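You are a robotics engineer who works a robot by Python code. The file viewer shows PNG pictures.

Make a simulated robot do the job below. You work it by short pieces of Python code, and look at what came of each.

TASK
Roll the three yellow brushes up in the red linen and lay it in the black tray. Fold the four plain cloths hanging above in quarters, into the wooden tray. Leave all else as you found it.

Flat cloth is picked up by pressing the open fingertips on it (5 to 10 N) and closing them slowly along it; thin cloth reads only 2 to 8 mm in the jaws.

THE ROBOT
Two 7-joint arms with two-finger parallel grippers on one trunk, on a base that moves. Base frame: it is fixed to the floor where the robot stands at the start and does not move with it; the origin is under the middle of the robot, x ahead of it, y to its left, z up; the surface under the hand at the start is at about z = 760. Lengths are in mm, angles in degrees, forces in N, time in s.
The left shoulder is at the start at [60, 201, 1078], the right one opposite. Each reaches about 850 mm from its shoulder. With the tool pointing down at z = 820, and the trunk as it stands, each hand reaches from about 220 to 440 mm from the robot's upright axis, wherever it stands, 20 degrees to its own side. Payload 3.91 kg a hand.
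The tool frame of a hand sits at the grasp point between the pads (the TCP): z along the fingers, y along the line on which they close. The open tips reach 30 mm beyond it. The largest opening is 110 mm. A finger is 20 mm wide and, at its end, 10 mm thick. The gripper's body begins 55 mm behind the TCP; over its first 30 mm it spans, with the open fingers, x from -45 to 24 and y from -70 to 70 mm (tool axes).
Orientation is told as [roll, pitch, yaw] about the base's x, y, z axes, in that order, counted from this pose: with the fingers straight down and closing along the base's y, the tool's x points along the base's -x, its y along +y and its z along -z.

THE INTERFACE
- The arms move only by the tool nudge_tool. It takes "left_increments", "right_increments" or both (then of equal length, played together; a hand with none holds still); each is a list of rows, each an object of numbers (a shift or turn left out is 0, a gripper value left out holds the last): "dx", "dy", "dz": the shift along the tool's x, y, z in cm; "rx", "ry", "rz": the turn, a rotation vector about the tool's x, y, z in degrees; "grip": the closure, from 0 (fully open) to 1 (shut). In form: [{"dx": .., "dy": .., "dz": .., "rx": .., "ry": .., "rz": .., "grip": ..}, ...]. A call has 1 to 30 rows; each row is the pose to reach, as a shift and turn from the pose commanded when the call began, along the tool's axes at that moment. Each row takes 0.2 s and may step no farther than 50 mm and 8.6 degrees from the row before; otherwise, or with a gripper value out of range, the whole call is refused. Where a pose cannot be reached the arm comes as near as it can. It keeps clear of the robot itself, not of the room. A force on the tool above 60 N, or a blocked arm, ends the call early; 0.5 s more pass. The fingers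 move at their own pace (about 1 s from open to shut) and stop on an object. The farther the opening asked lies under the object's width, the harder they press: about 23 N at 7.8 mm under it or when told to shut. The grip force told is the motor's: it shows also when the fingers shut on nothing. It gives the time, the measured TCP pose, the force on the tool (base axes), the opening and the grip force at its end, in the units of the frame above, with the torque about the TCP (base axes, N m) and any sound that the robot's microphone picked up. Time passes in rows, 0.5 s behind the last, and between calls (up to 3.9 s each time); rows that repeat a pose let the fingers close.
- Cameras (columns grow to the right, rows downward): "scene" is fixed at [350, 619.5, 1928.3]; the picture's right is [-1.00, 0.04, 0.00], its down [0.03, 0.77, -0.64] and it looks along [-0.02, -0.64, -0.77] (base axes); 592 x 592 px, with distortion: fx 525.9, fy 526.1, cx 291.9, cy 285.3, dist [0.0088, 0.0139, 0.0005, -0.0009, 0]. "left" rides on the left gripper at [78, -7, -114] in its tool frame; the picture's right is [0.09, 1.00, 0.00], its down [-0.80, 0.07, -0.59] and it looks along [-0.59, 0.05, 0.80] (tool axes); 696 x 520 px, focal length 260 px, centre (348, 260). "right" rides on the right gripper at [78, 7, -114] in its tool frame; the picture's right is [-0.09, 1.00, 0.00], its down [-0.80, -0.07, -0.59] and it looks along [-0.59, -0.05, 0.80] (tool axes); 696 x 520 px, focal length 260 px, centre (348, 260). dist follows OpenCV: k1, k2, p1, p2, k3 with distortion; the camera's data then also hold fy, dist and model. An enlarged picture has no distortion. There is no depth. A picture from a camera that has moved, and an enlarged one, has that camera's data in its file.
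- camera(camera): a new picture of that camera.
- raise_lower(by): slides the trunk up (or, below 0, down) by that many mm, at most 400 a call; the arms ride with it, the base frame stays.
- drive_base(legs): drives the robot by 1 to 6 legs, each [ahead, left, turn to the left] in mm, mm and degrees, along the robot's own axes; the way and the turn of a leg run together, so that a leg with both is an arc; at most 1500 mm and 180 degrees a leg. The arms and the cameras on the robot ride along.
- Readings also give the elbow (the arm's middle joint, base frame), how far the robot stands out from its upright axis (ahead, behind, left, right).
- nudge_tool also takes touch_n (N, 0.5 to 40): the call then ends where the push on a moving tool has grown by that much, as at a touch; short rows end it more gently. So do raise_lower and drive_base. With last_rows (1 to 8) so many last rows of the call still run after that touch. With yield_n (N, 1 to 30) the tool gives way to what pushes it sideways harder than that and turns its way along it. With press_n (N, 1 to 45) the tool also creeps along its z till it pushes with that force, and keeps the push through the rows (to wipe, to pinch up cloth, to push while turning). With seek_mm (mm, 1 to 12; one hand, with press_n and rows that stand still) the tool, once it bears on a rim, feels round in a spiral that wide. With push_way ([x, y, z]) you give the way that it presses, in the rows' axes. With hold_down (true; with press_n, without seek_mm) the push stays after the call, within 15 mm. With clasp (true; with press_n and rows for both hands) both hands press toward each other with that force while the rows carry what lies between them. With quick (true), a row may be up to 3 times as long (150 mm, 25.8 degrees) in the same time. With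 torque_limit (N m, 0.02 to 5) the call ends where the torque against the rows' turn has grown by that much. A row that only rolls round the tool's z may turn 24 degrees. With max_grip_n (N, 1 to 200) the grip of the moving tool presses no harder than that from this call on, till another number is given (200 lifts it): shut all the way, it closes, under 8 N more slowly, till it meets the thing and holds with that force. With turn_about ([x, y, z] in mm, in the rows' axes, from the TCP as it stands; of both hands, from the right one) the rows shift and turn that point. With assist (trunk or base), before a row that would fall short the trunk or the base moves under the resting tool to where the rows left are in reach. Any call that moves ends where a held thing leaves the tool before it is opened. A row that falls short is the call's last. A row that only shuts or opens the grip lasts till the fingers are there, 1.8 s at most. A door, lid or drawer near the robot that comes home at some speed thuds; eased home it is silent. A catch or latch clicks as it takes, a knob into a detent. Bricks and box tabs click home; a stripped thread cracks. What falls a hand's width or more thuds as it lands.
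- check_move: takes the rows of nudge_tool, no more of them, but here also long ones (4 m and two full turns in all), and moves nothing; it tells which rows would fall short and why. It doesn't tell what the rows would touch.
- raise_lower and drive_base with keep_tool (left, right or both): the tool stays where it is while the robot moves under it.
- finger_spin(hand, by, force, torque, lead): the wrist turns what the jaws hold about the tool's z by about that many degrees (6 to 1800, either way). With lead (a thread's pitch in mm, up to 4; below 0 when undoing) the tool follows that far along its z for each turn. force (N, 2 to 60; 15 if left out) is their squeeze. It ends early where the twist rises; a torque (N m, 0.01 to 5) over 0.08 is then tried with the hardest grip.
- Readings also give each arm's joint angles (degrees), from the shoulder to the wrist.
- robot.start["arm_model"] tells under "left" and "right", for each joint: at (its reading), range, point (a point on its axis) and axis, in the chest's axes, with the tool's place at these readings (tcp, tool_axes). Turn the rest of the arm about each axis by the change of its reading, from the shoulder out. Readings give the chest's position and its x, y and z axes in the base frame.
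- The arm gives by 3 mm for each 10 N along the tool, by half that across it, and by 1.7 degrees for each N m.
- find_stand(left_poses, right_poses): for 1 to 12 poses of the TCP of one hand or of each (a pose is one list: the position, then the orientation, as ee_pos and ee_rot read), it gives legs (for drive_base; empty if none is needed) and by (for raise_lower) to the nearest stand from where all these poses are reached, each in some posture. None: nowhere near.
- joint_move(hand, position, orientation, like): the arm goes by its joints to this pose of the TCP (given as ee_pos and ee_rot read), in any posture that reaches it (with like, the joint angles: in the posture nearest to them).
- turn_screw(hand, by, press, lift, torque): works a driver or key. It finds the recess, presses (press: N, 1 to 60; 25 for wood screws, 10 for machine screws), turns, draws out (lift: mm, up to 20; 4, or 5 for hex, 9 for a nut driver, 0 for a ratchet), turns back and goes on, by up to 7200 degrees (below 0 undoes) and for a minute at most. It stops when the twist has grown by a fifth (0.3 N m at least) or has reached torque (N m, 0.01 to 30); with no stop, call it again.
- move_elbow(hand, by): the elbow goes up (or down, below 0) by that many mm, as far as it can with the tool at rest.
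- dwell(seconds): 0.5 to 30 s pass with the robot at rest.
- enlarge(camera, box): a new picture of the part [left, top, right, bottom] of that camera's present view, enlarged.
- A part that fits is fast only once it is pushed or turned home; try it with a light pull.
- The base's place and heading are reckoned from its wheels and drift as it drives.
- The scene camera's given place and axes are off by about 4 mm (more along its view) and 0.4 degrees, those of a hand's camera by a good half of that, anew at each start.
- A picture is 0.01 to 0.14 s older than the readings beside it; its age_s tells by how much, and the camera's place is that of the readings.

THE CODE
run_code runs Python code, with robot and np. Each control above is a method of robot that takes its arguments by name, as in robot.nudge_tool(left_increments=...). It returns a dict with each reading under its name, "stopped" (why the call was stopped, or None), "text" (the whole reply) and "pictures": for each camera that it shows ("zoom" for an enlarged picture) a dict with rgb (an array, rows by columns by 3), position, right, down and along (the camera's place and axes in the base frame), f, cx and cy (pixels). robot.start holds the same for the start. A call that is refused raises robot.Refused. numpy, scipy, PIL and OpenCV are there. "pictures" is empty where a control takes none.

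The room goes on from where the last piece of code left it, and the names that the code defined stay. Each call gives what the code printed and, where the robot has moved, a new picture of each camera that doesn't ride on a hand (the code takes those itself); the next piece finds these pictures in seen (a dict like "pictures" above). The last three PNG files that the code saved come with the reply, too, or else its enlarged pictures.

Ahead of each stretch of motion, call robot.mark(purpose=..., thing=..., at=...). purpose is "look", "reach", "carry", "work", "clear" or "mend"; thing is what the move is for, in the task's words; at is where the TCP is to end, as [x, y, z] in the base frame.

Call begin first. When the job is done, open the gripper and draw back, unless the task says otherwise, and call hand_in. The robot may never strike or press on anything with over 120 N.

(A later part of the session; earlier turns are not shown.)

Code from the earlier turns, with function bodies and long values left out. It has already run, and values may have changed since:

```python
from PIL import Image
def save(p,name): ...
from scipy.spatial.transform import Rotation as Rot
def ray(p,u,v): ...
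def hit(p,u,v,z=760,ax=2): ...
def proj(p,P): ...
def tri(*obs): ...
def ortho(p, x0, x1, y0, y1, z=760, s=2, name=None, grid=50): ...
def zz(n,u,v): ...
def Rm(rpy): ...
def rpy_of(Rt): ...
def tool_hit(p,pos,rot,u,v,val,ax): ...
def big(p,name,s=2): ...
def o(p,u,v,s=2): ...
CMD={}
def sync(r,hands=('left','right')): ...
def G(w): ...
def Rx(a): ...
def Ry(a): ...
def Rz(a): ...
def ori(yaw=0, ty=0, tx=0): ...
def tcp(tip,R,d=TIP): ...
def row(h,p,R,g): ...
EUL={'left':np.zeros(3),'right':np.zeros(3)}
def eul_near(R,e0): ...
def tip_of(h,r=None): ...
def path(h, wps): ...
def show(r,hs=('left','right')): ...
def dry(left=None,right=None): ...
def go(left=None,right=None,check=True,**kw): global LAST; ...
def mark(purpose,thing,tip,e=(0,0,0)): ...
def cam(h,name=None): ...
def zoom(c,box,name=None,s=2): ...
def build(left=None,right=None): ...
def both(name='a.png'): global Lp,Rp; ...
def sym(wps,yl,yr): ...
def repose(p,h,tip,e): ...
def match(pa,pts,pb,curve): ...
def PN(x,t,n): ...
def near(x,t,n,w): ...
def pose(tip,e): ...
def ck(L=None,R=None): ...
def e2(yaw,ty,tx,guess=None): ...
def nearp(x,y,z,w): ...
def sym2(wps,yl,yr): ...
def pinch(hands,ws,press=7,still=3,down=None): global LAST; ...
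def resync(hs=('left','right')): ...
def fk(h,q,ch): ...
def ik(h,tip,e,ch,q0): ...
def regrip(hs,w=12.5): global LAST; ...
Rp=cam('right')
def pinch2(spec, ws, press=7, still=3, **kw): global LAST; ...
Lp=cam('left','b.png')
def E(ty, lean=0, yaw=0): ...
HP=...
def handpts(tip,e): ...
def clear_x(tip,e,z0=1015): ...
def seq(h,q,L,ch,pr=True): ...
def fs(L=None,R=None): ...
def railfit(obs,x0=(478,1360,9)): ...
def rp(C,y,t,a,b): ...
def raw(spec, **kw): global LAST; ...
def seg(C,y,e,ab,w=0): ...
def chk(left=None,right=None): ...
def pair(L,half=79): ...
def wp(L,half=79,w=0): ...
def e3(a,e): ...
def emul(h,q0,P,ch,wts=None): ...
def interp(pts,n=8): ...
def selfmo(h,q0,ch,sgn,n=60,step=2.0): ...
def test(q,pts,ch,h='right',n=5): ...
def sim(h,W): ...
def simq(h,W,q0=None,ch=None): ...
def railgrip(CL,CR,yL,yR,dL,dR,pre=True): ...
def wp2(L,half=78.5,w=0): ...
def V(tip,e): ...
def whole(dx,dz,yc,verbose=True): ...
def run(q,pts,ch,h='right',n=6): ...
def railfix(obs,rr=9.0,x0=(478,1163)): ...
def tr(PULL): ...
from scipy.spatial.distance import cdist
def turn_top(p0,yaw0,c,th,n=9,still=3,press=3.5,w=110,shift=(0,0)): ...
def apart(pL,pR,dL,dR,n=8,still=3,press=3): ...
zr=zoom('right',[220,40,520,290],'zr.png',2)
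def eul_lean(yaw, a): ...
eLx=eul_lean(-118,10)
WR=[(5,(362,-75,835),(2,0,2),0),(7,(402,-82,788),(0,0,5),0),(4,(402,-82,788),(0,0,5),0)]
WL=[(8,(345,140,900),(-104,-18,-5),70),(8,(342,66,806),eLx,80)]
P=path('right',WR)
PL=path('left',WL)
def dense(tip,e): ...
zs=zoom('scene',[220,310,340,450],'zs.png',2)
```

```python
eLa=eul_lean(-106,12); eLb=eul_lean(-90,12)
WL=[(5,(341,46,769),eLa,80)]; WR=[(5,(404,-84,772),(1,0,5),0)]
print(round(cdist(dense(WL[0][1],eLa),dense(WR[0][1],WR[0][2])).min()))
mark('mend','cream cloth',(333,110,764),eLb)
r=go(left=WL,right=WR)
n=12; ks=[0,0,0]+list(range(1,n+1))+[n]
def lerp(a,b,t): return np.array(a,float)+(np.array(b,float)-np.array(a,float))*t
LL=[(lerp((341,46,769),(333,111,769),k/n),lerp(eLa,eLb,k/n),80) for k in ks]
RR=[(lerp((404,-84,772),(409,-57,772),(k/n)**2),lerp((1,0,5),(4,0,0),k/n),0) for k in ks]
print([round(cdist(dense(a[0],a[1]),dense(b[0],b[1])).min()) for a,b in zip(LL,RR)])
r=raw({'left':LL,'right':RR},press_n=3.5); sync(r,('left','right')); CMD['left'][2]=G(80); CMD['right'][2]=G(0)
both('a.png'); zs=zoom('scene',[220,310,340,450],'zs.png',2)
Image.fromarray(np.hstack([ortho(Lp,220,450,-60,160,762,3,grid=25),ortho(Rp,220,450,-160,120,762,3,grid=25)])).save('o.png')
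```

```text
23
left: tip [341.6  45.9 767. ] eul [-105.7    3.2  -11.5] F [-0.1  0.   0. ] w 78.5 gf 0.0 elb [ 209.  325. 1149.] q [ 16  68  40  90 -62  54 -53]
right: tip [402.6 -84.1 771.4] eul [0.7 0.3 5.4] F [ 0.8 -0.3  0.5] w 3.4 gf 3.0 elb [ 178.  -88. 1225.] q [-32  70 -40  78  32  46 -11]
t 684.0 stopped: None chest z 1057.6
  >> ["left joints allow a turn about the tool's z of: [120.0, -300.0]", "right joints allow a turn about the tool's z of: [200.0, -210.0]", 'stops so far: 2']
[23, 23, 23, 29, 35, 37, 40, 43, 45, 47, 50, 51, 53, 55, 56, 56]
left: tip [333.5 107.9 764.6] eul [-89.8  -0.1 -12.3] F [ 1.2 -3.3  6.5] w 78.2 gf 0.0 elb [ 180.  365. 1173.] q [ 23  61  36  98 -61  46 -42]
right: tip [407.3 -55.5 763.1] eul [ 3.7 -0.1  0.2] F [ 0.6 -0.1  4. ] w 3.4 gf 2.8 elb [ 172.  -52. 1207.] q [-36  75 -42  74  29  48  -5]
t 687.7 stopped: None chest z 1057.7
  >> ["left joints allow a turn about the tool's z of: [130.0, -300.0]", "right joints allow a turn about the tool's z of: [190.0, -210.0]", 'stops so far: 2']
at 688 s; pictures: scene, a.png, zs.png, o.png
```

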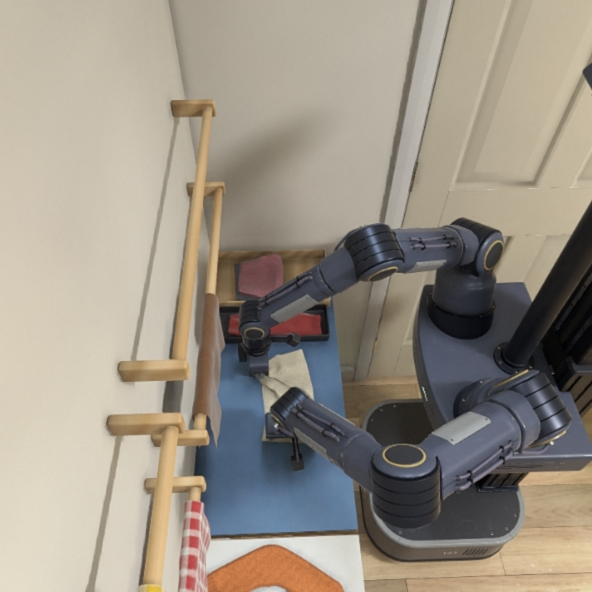

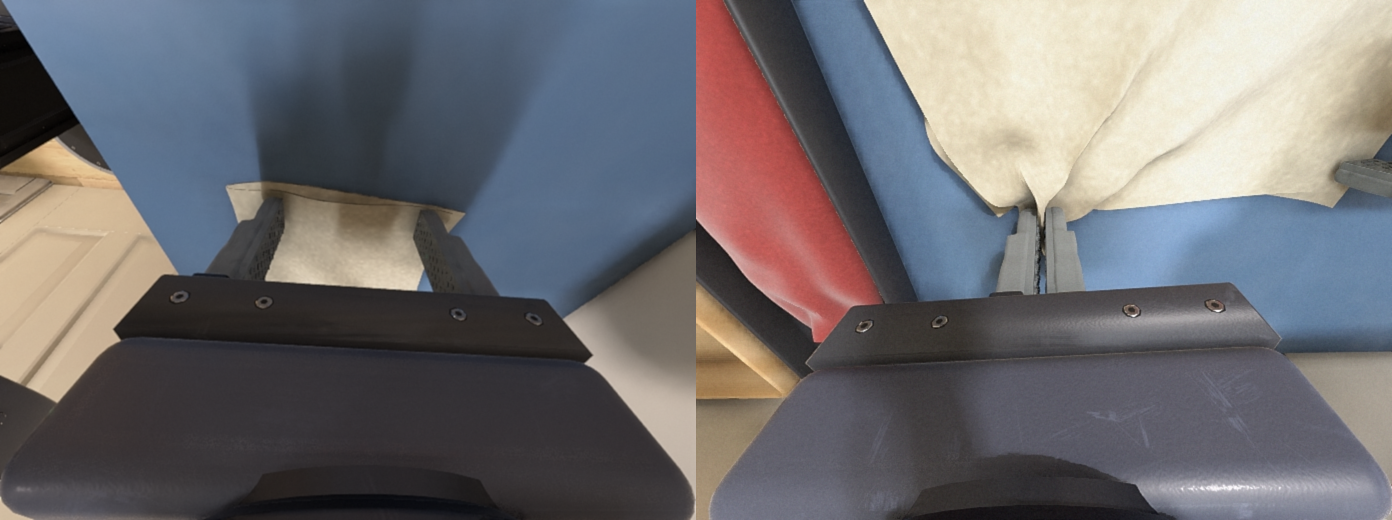

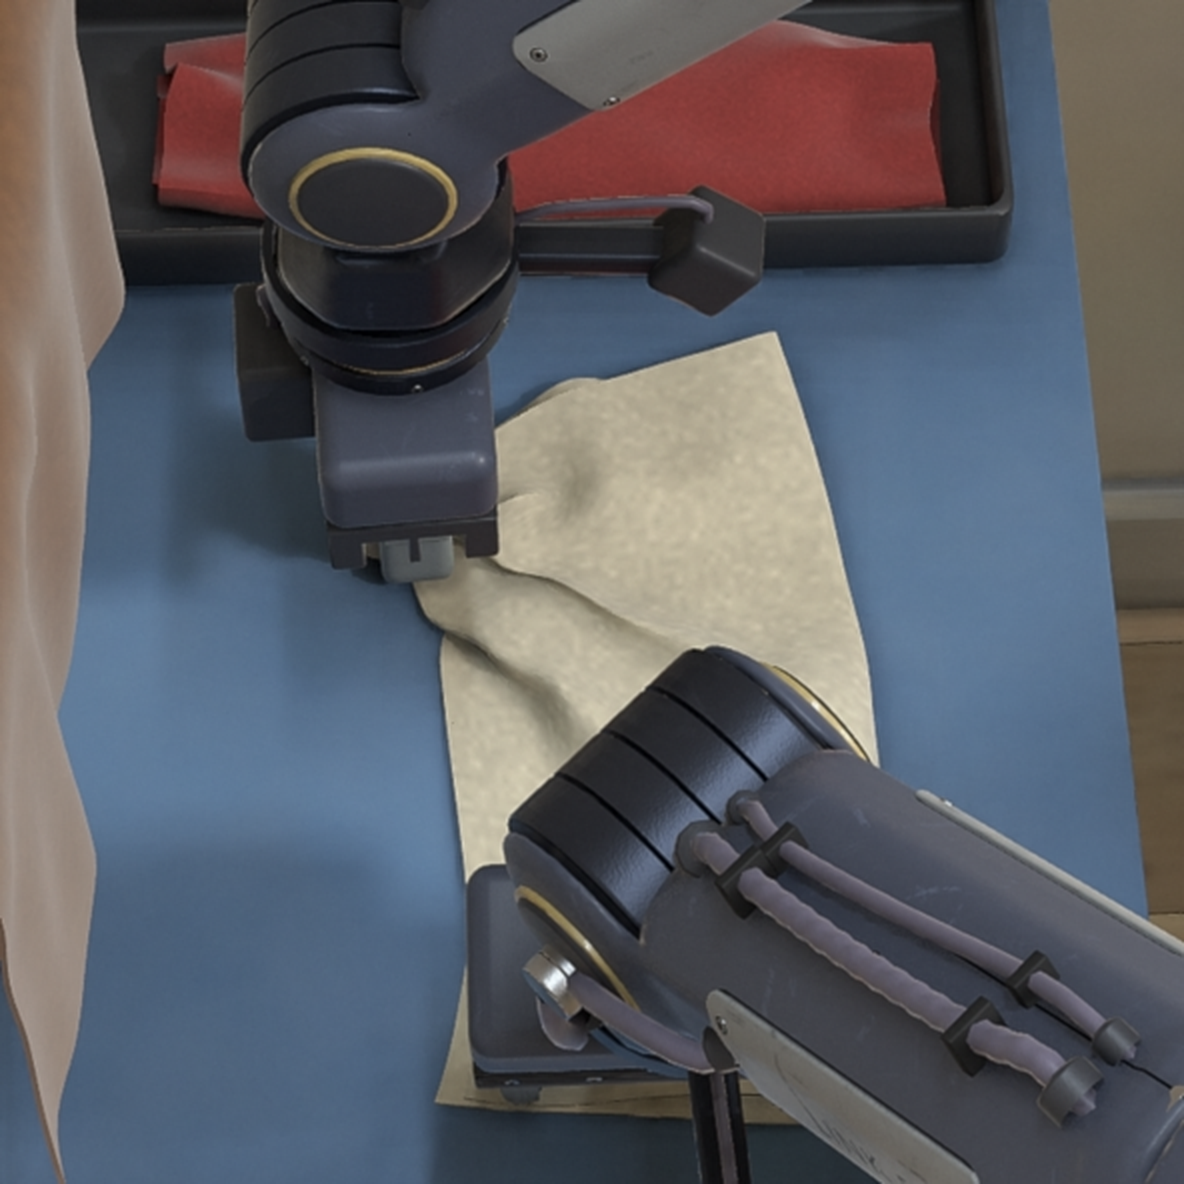

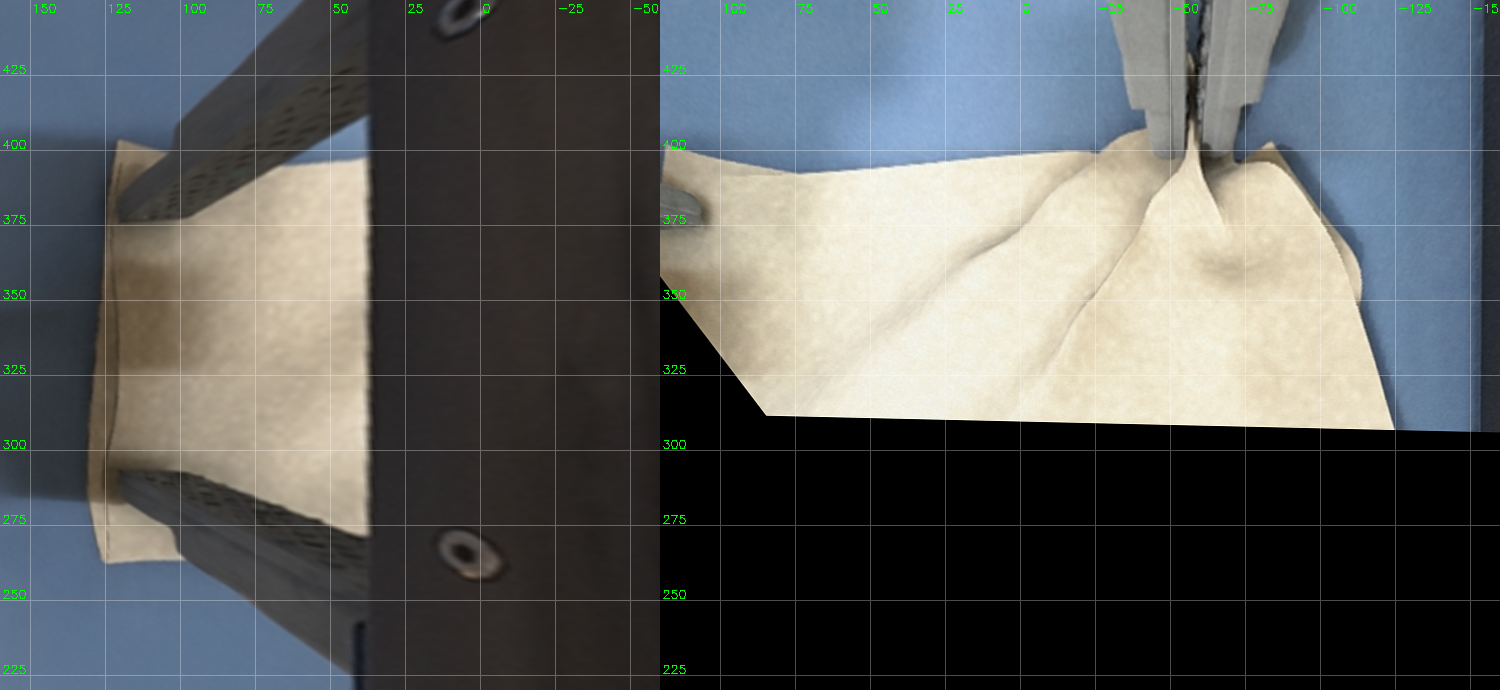

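```python
mark('mend','cream cloth',(412,-55,765),(4,0,0))
r=go(right=[(2,(401,-56,765.5),(4,0,0),0),(2,(401,-56,765.5),(4,0,0),16),(1,(401,-56,765.5),(4,0,0),16)])
zr=zoom('right',[270,140,430,280],'zr.png',2)
Image.fromarray(ortho(cam('right'),330,450,-130,10,762,6,grid=10)).save('o.png')
```

```text
right: tip [400.8 -56.5 764.2] eul [4.3 0.2 0.2] F [ 1.1 -0.4  0.3] w 16.0 gf 0.0 elb [ 169.  -53. 1211.] q [-37  74 -41  75  29  48  -6]
t 690.0 stopped: None chest z 1057.6
  >> ['left_mean force: [-0.1, -1.98, 6.23]', 'right_mean force: [1.02, -0.19, 0.17]', "right joints allow a turn about the tool's z of: [190.0, -210.0]", 'stops so far: 2']
at 690 s; pictures: scene, zr.png, o.png
```

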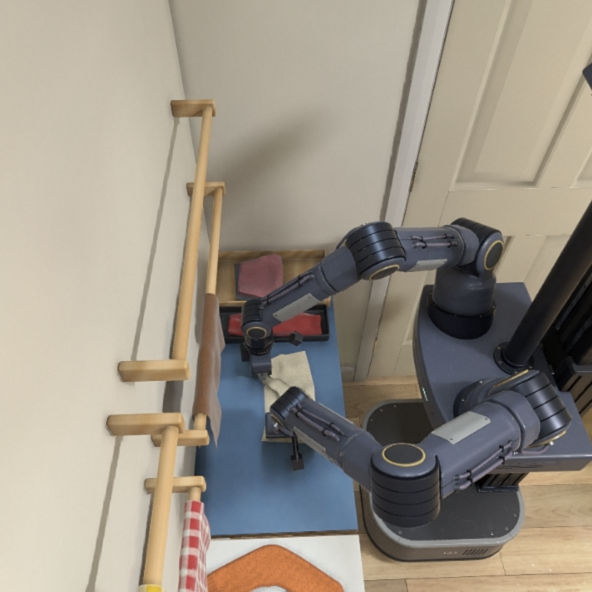

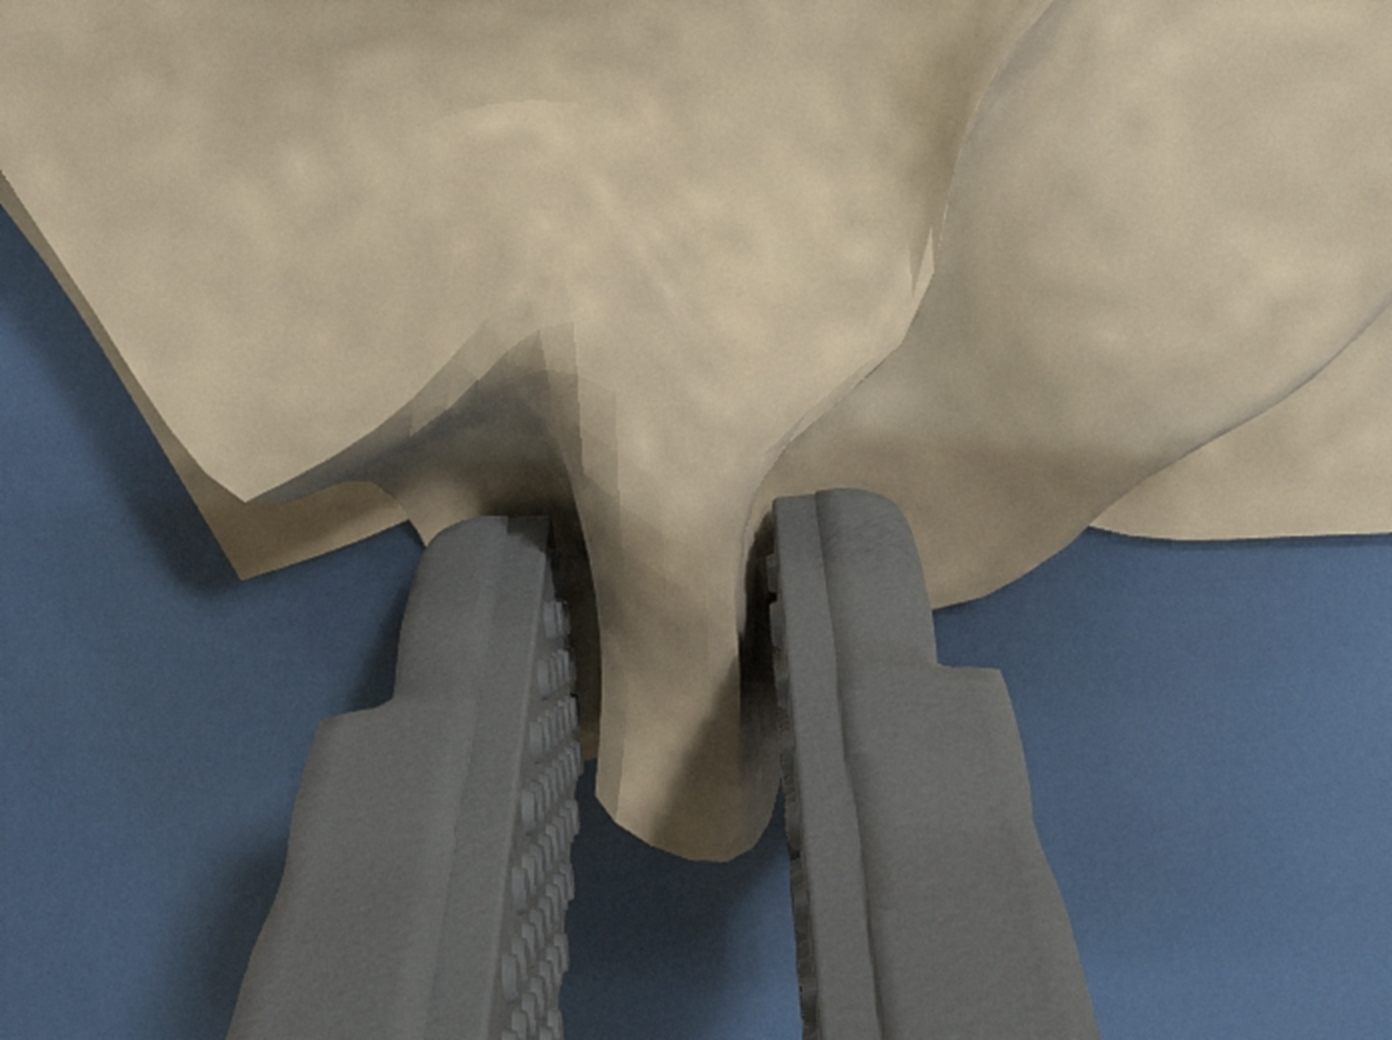

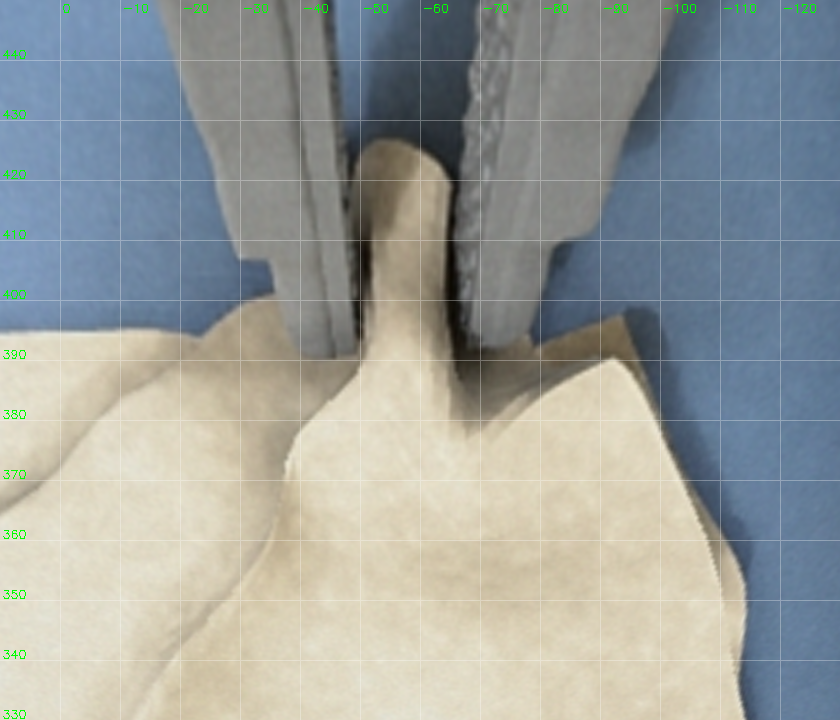

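```python
r=go(right=[(2,(410,-55.5,767),(4,0,0),17),(2,(410,-55.5,766.5),(4,0,0),0),(1,(410,-55.5,766.5),(4,0,0),0)],max_grip_n=200)
mark('mend','cream cloth',(380,-50,812),(4,-10,0))
r=go(right=[(3,(404,-55,785),(4,-3,0),0),(4,(380,-50,812),(4,-10,0),0)])
both('a.png'); zs=zoom('scene',[220,310,340,450],'zs.png',2)
zr=zoom('right',[230,90,470,290],'zr.png',2)
```

```text
right: tip [409.8 -55.9 765.7] eul [4.3 0.5 0.4] F [0.4 1.1 0.9] w 2.7 gf 22.9 elb [ 174.  -55. 1206.] q [-36  75 -41  72  28  50  -5]
t 692.3 stopped: None chest z 1057.6
  >> ["right joints allow a turn about the tool's z of: [190.0, -210.0]", 'stops so far: 2']
right: tip [380.5 -50.8 811.1] eul [ 4.4 -9.7  0.2] F [ 1.  -0.2 -0.2] w 2.7 gf 23.0 elb [ 122.  -48. 1268.] q [-46  65 -43  91  29  34  -6]
t 694.1 stopped: None chest z 1057.6
  >> ["right joints allow a turn about the tool's z of: [200.0, -230.0]", 'stops so far: 2']
at 694 s; pictures: scene, a.png, zs.png, zr.png
```

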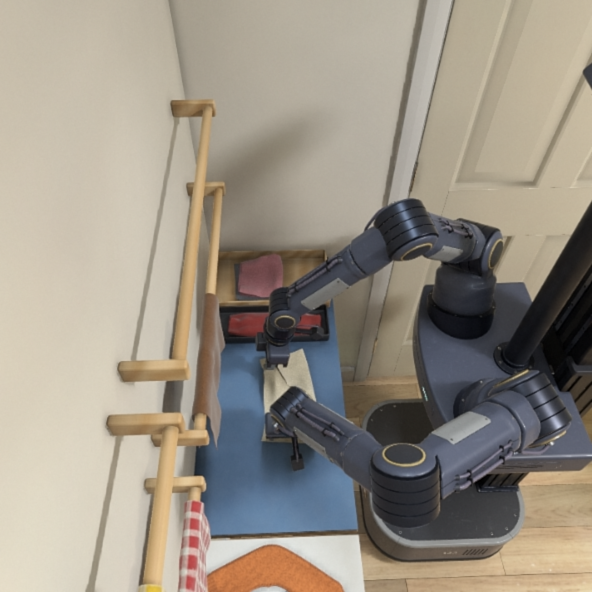

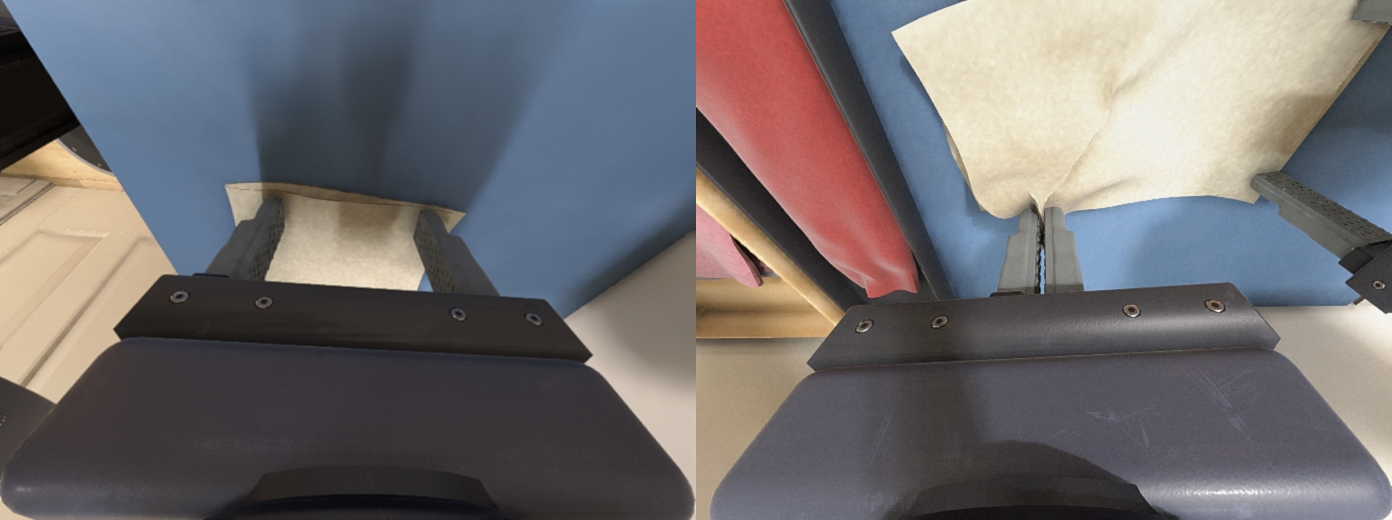

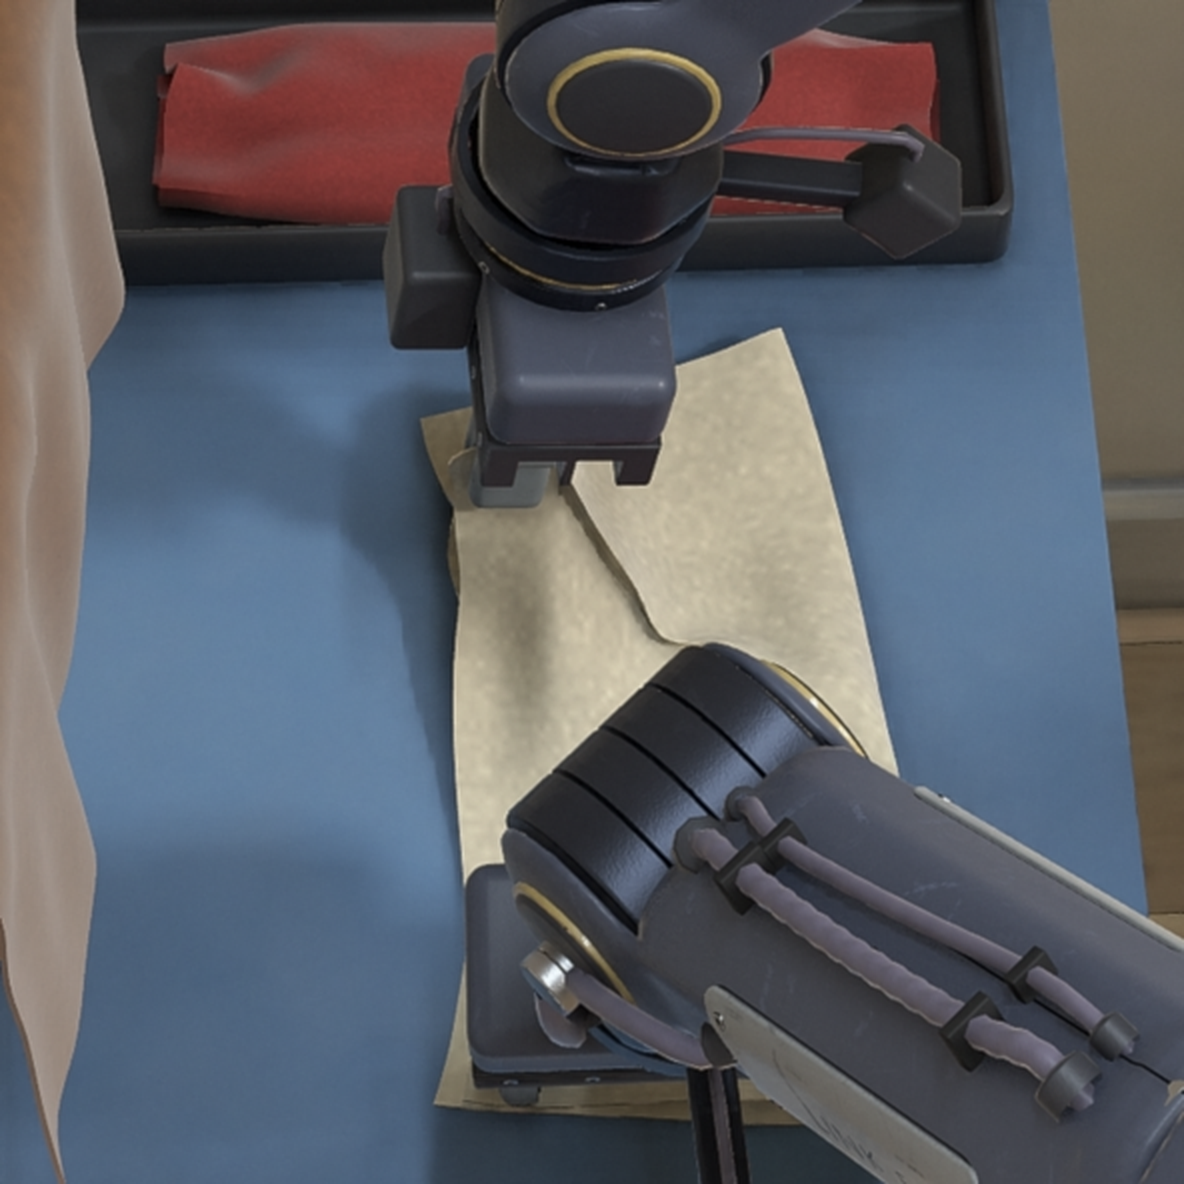

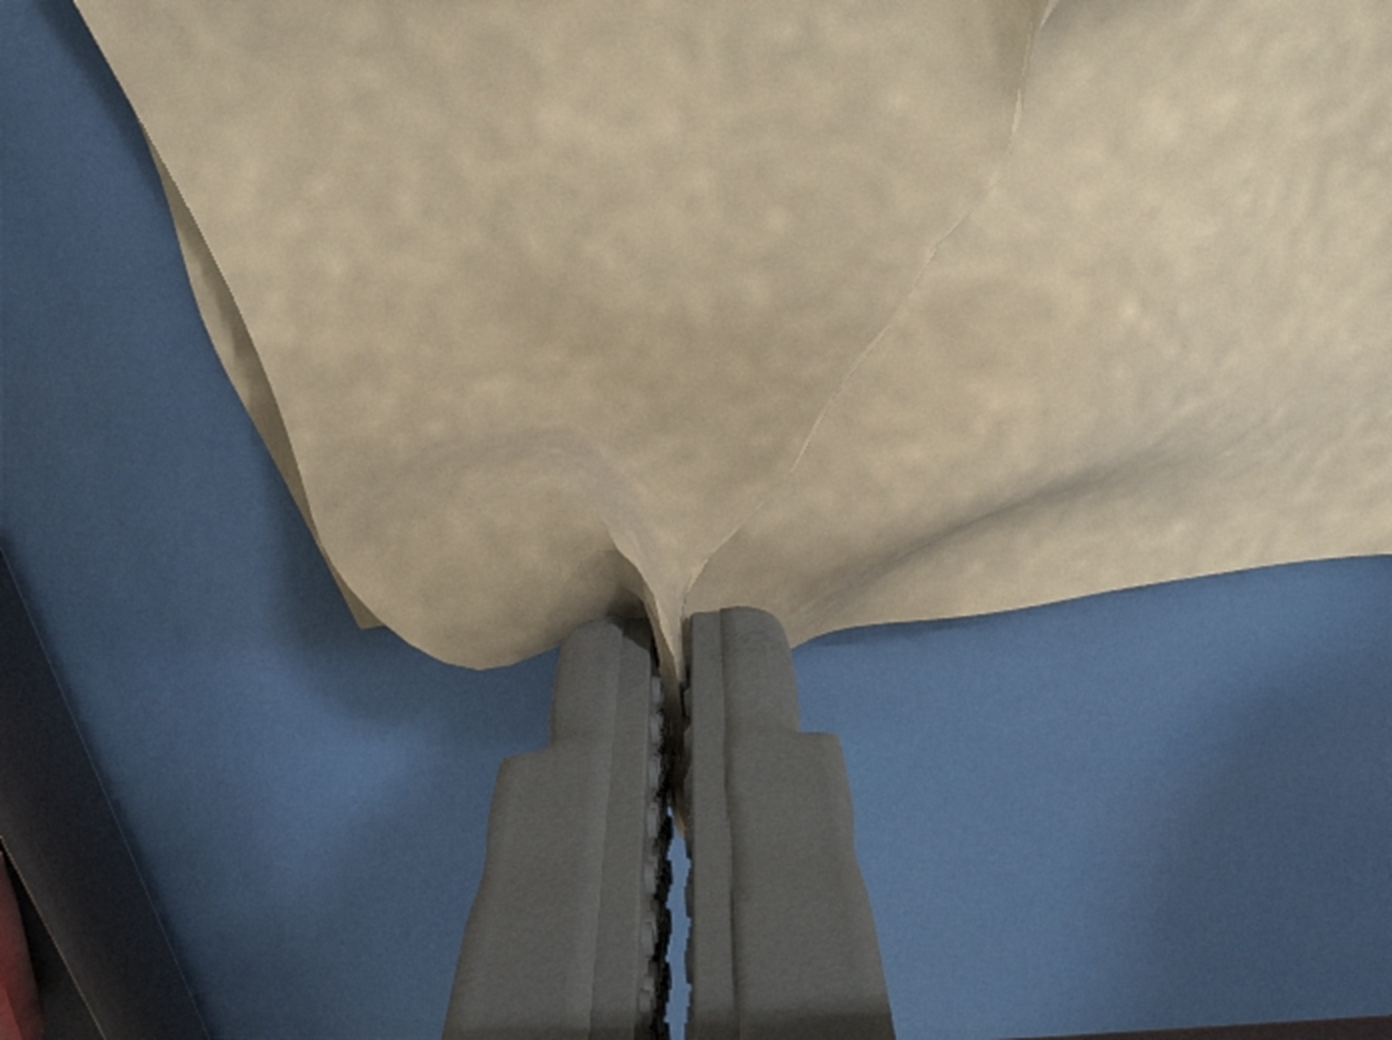

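```python
print('BR',tri(o(zs,421,417),o(zr,360,628)))
print('FR',tri(o(zs,780,328),(Rp,892-696,33)))
zs3=zoom('scene',[250,340,310,400],'zs.png',2)
```

```text
BR (array([ 405.5, -102.9,  762.6]), [0.7, 0.7])
FR (array([ 294.7, -122.6,  775.4]), [1.0, 1.0])
at 694 s; pictures: zs.png
```

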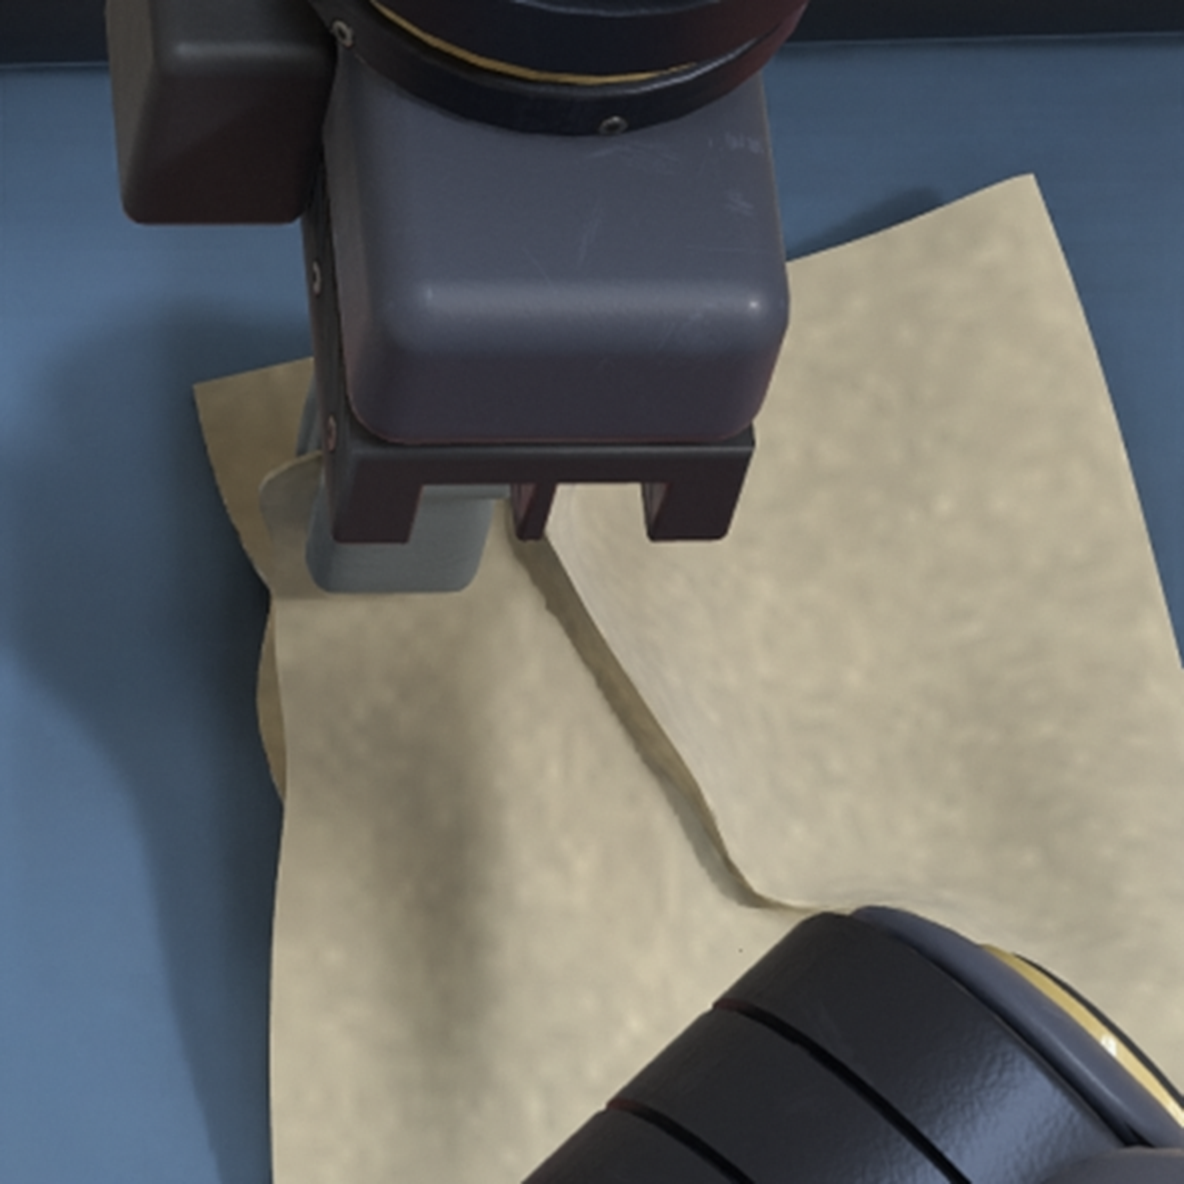

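```python
WR=[(5,(338,-40,818),(-6,-12,0),0),(5,(303,-36,795),(-16,-12,0),0)]
P=path('right',WR); print([round(cdist(dense(tip_of('left'),EUL['left']),dense(v[:3],v[3:6])).min()) for v in P]); print([round(np.linalg.norm(v[:3]-(383,118,763))) for v in P])
mark('mend','cream cloth',(303,-36,795),(-16,-12,0))
r=go(right=WR); show(r,('left',))
both('a.png'); zs=zoom('scene',[220,310,340,450],'zs.png',2)
zr=zoom('right',[200,20,500,290],'zr.png',2)
```

```text
[45, 43, 41, 37, 35, 34, 33, 33, 32, 33]
[174, 173, 173, 173, 173, 174, 174, 175, 176, 176]
right: tip [302.7 -37.3 794.4] eul [-15.6 -11.8  -0.1] F [ 1.1 -0.2  0. ] w 2.7 gf 22.8 elb [  81.  -22. 1285.] q [-55  64 -42 108  40  22   8]
t 696.6 stopped: None chest z 1058.3
  >> ["right joints allow a turn about the tool's z of: [190.0, -270.0]", 'stops so far: 2']
left: tip [333.6 108.4 764.5] eul [-89.9  -0.1 -11.9] F [-0.1 -1.3  5.4] w 78.5 gf 0.1 elb [ 181.  364. 1173.] q [ 23  61  36  97 -62  46 -42]
t 696.6 stopped: None chest z 1058.3
  >> ["right joints allow a turn about the tool's z of: [190.0, -270.0]", 'stops so far: 2']
at 697 s; pictures: scene, a.png, zs.png, zr.png
```

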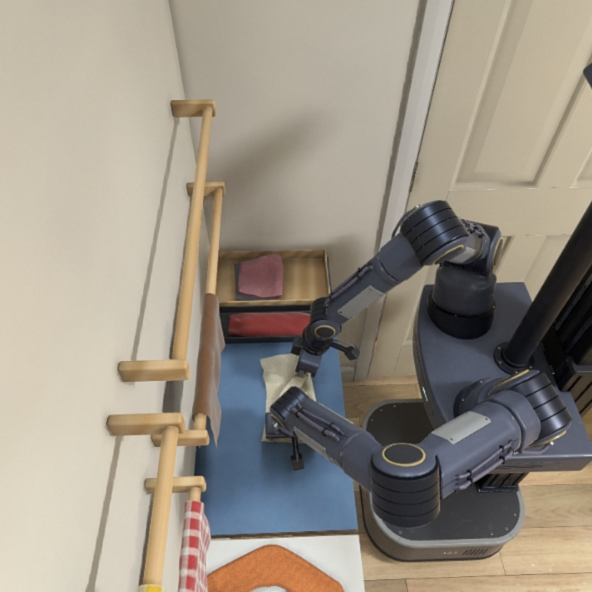

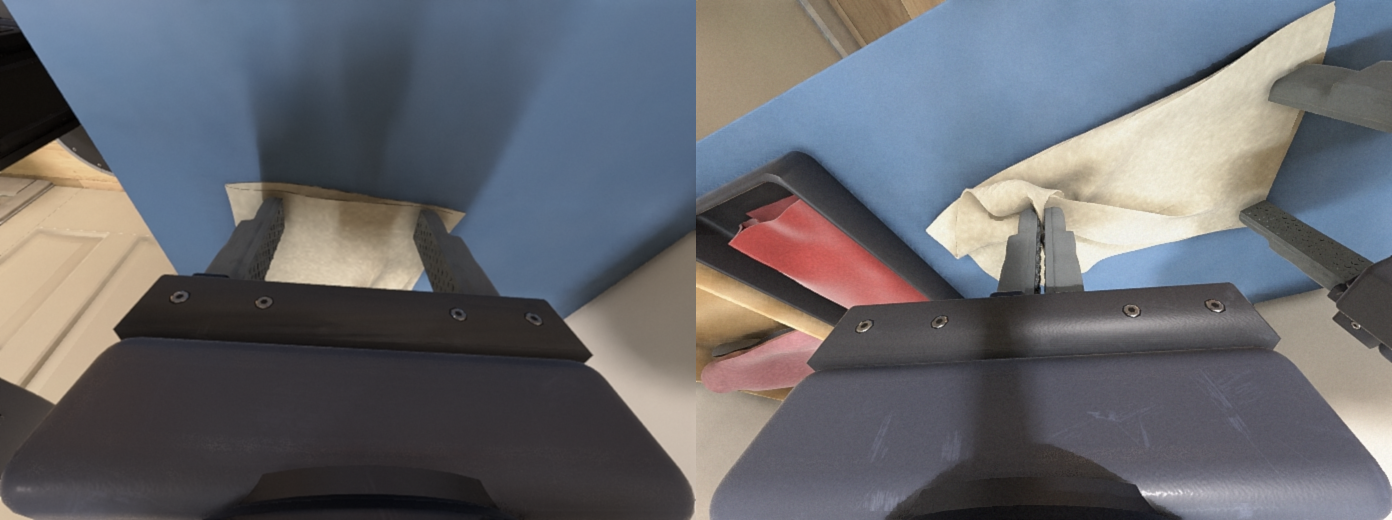

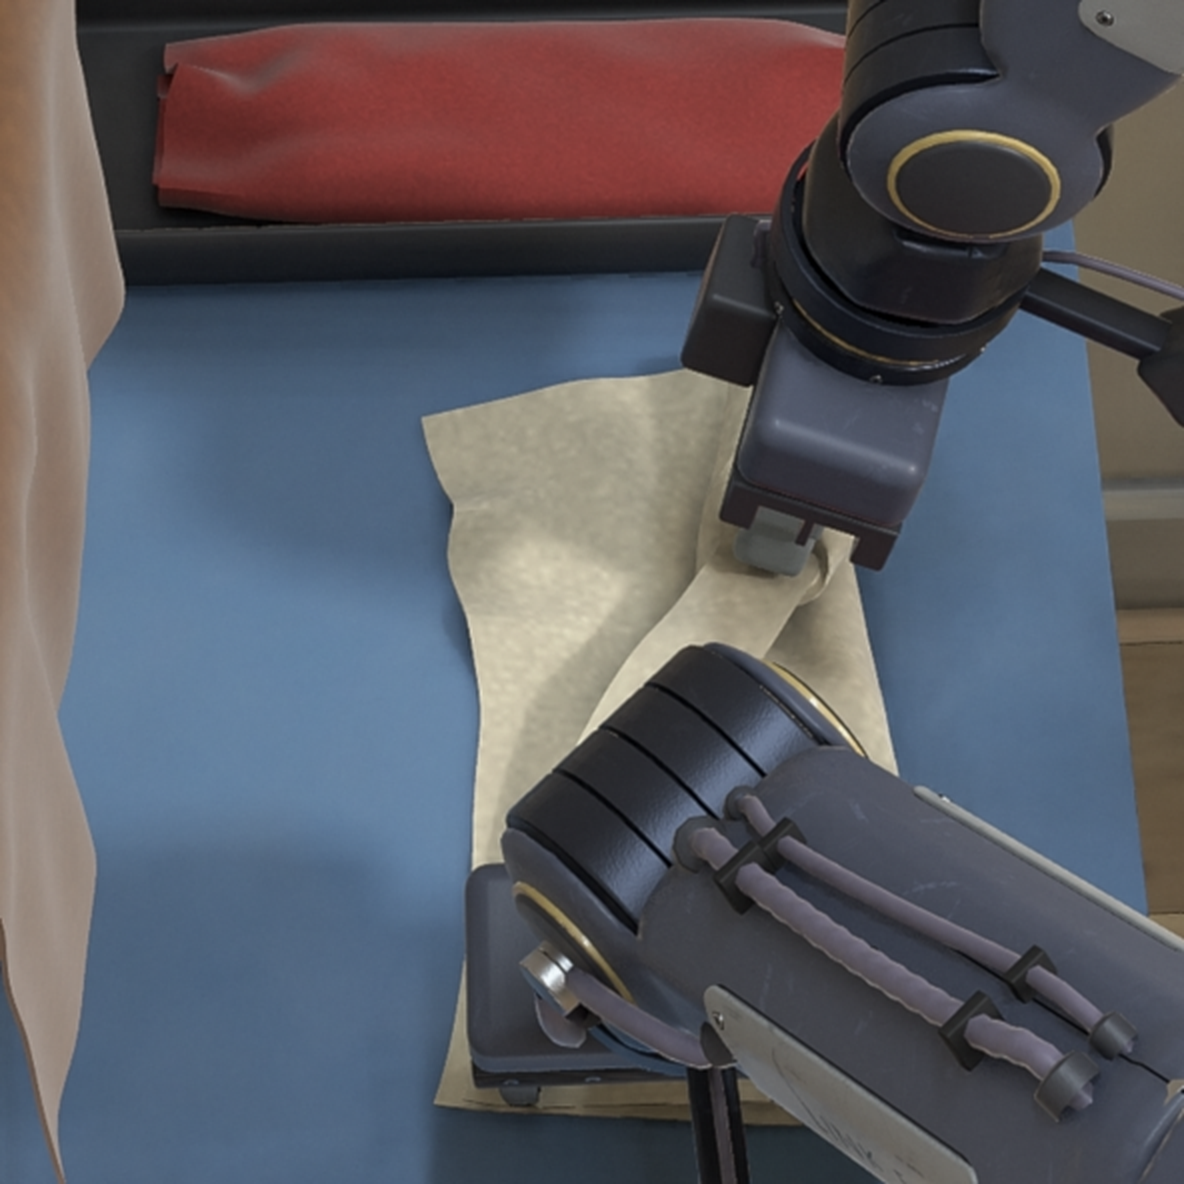

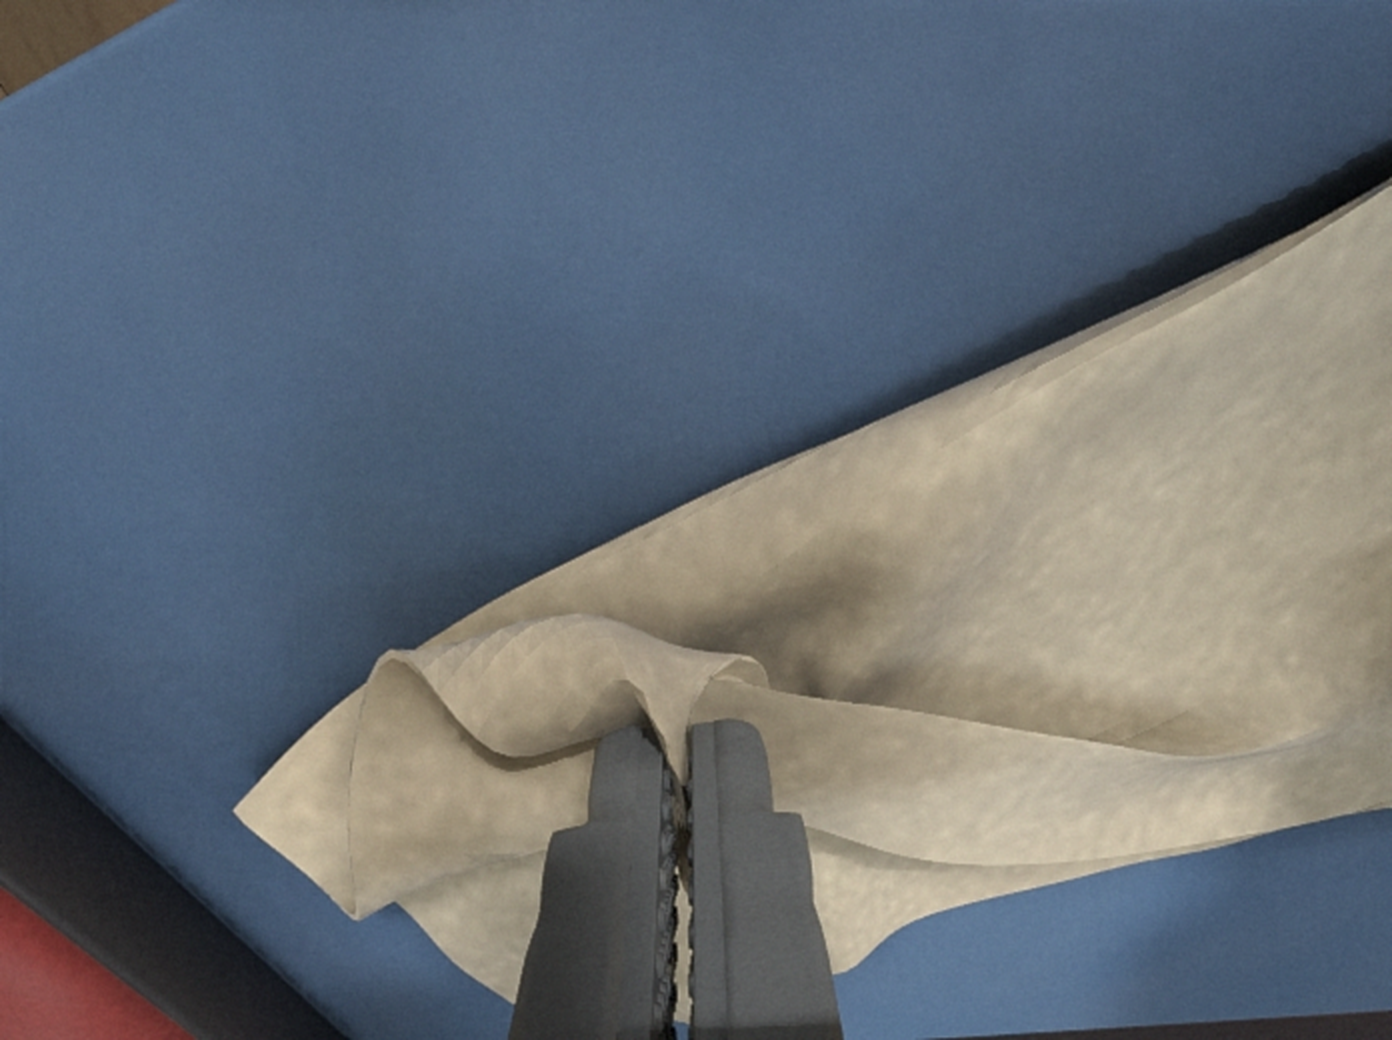

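```python
WR=[(5,(350,-48,812),(-6,-8,0),0),(5,(392,-58,785),(1,-2,0),0),(3,(394,-59,769),(2,0,0),0)]
P=path('right',WR); print([round(np.linalg.norm(v[:3]-(383,118,763))) for v in P])
mark('mend','cream cloth',(394,-59,769),(2,0,0))
r=go(right=WR)
both('a.png'); zs=zoom('scene',[220,310,340,450],'zs.png',2)
Image.fromarray(ortho(Rp,240,450,-160,140,762,3,grid=25)).save('o.png')
```

```text
[176, 175, 175, 176, 176, 176, 176, 177, 177, 178, 177, 177, 177]
right: tip [394.5 -59.4 767.7] eul [ 2.2 -0.1  0.1] F [ 0.7 -0.1  0. ] w 2.7 gf 23.2 elb [ 165.  -52. 1218.] q [-38  73 -42  78  29  46  -4]
t 699.7 stopped: None chest z 1057.6
  >> ["right joints allow a turn about the tool's z of: [190.0, -220.0]", 'stops so far: 2']
at 700 s; pictures: scene, a.png, zs.png, o.png
```

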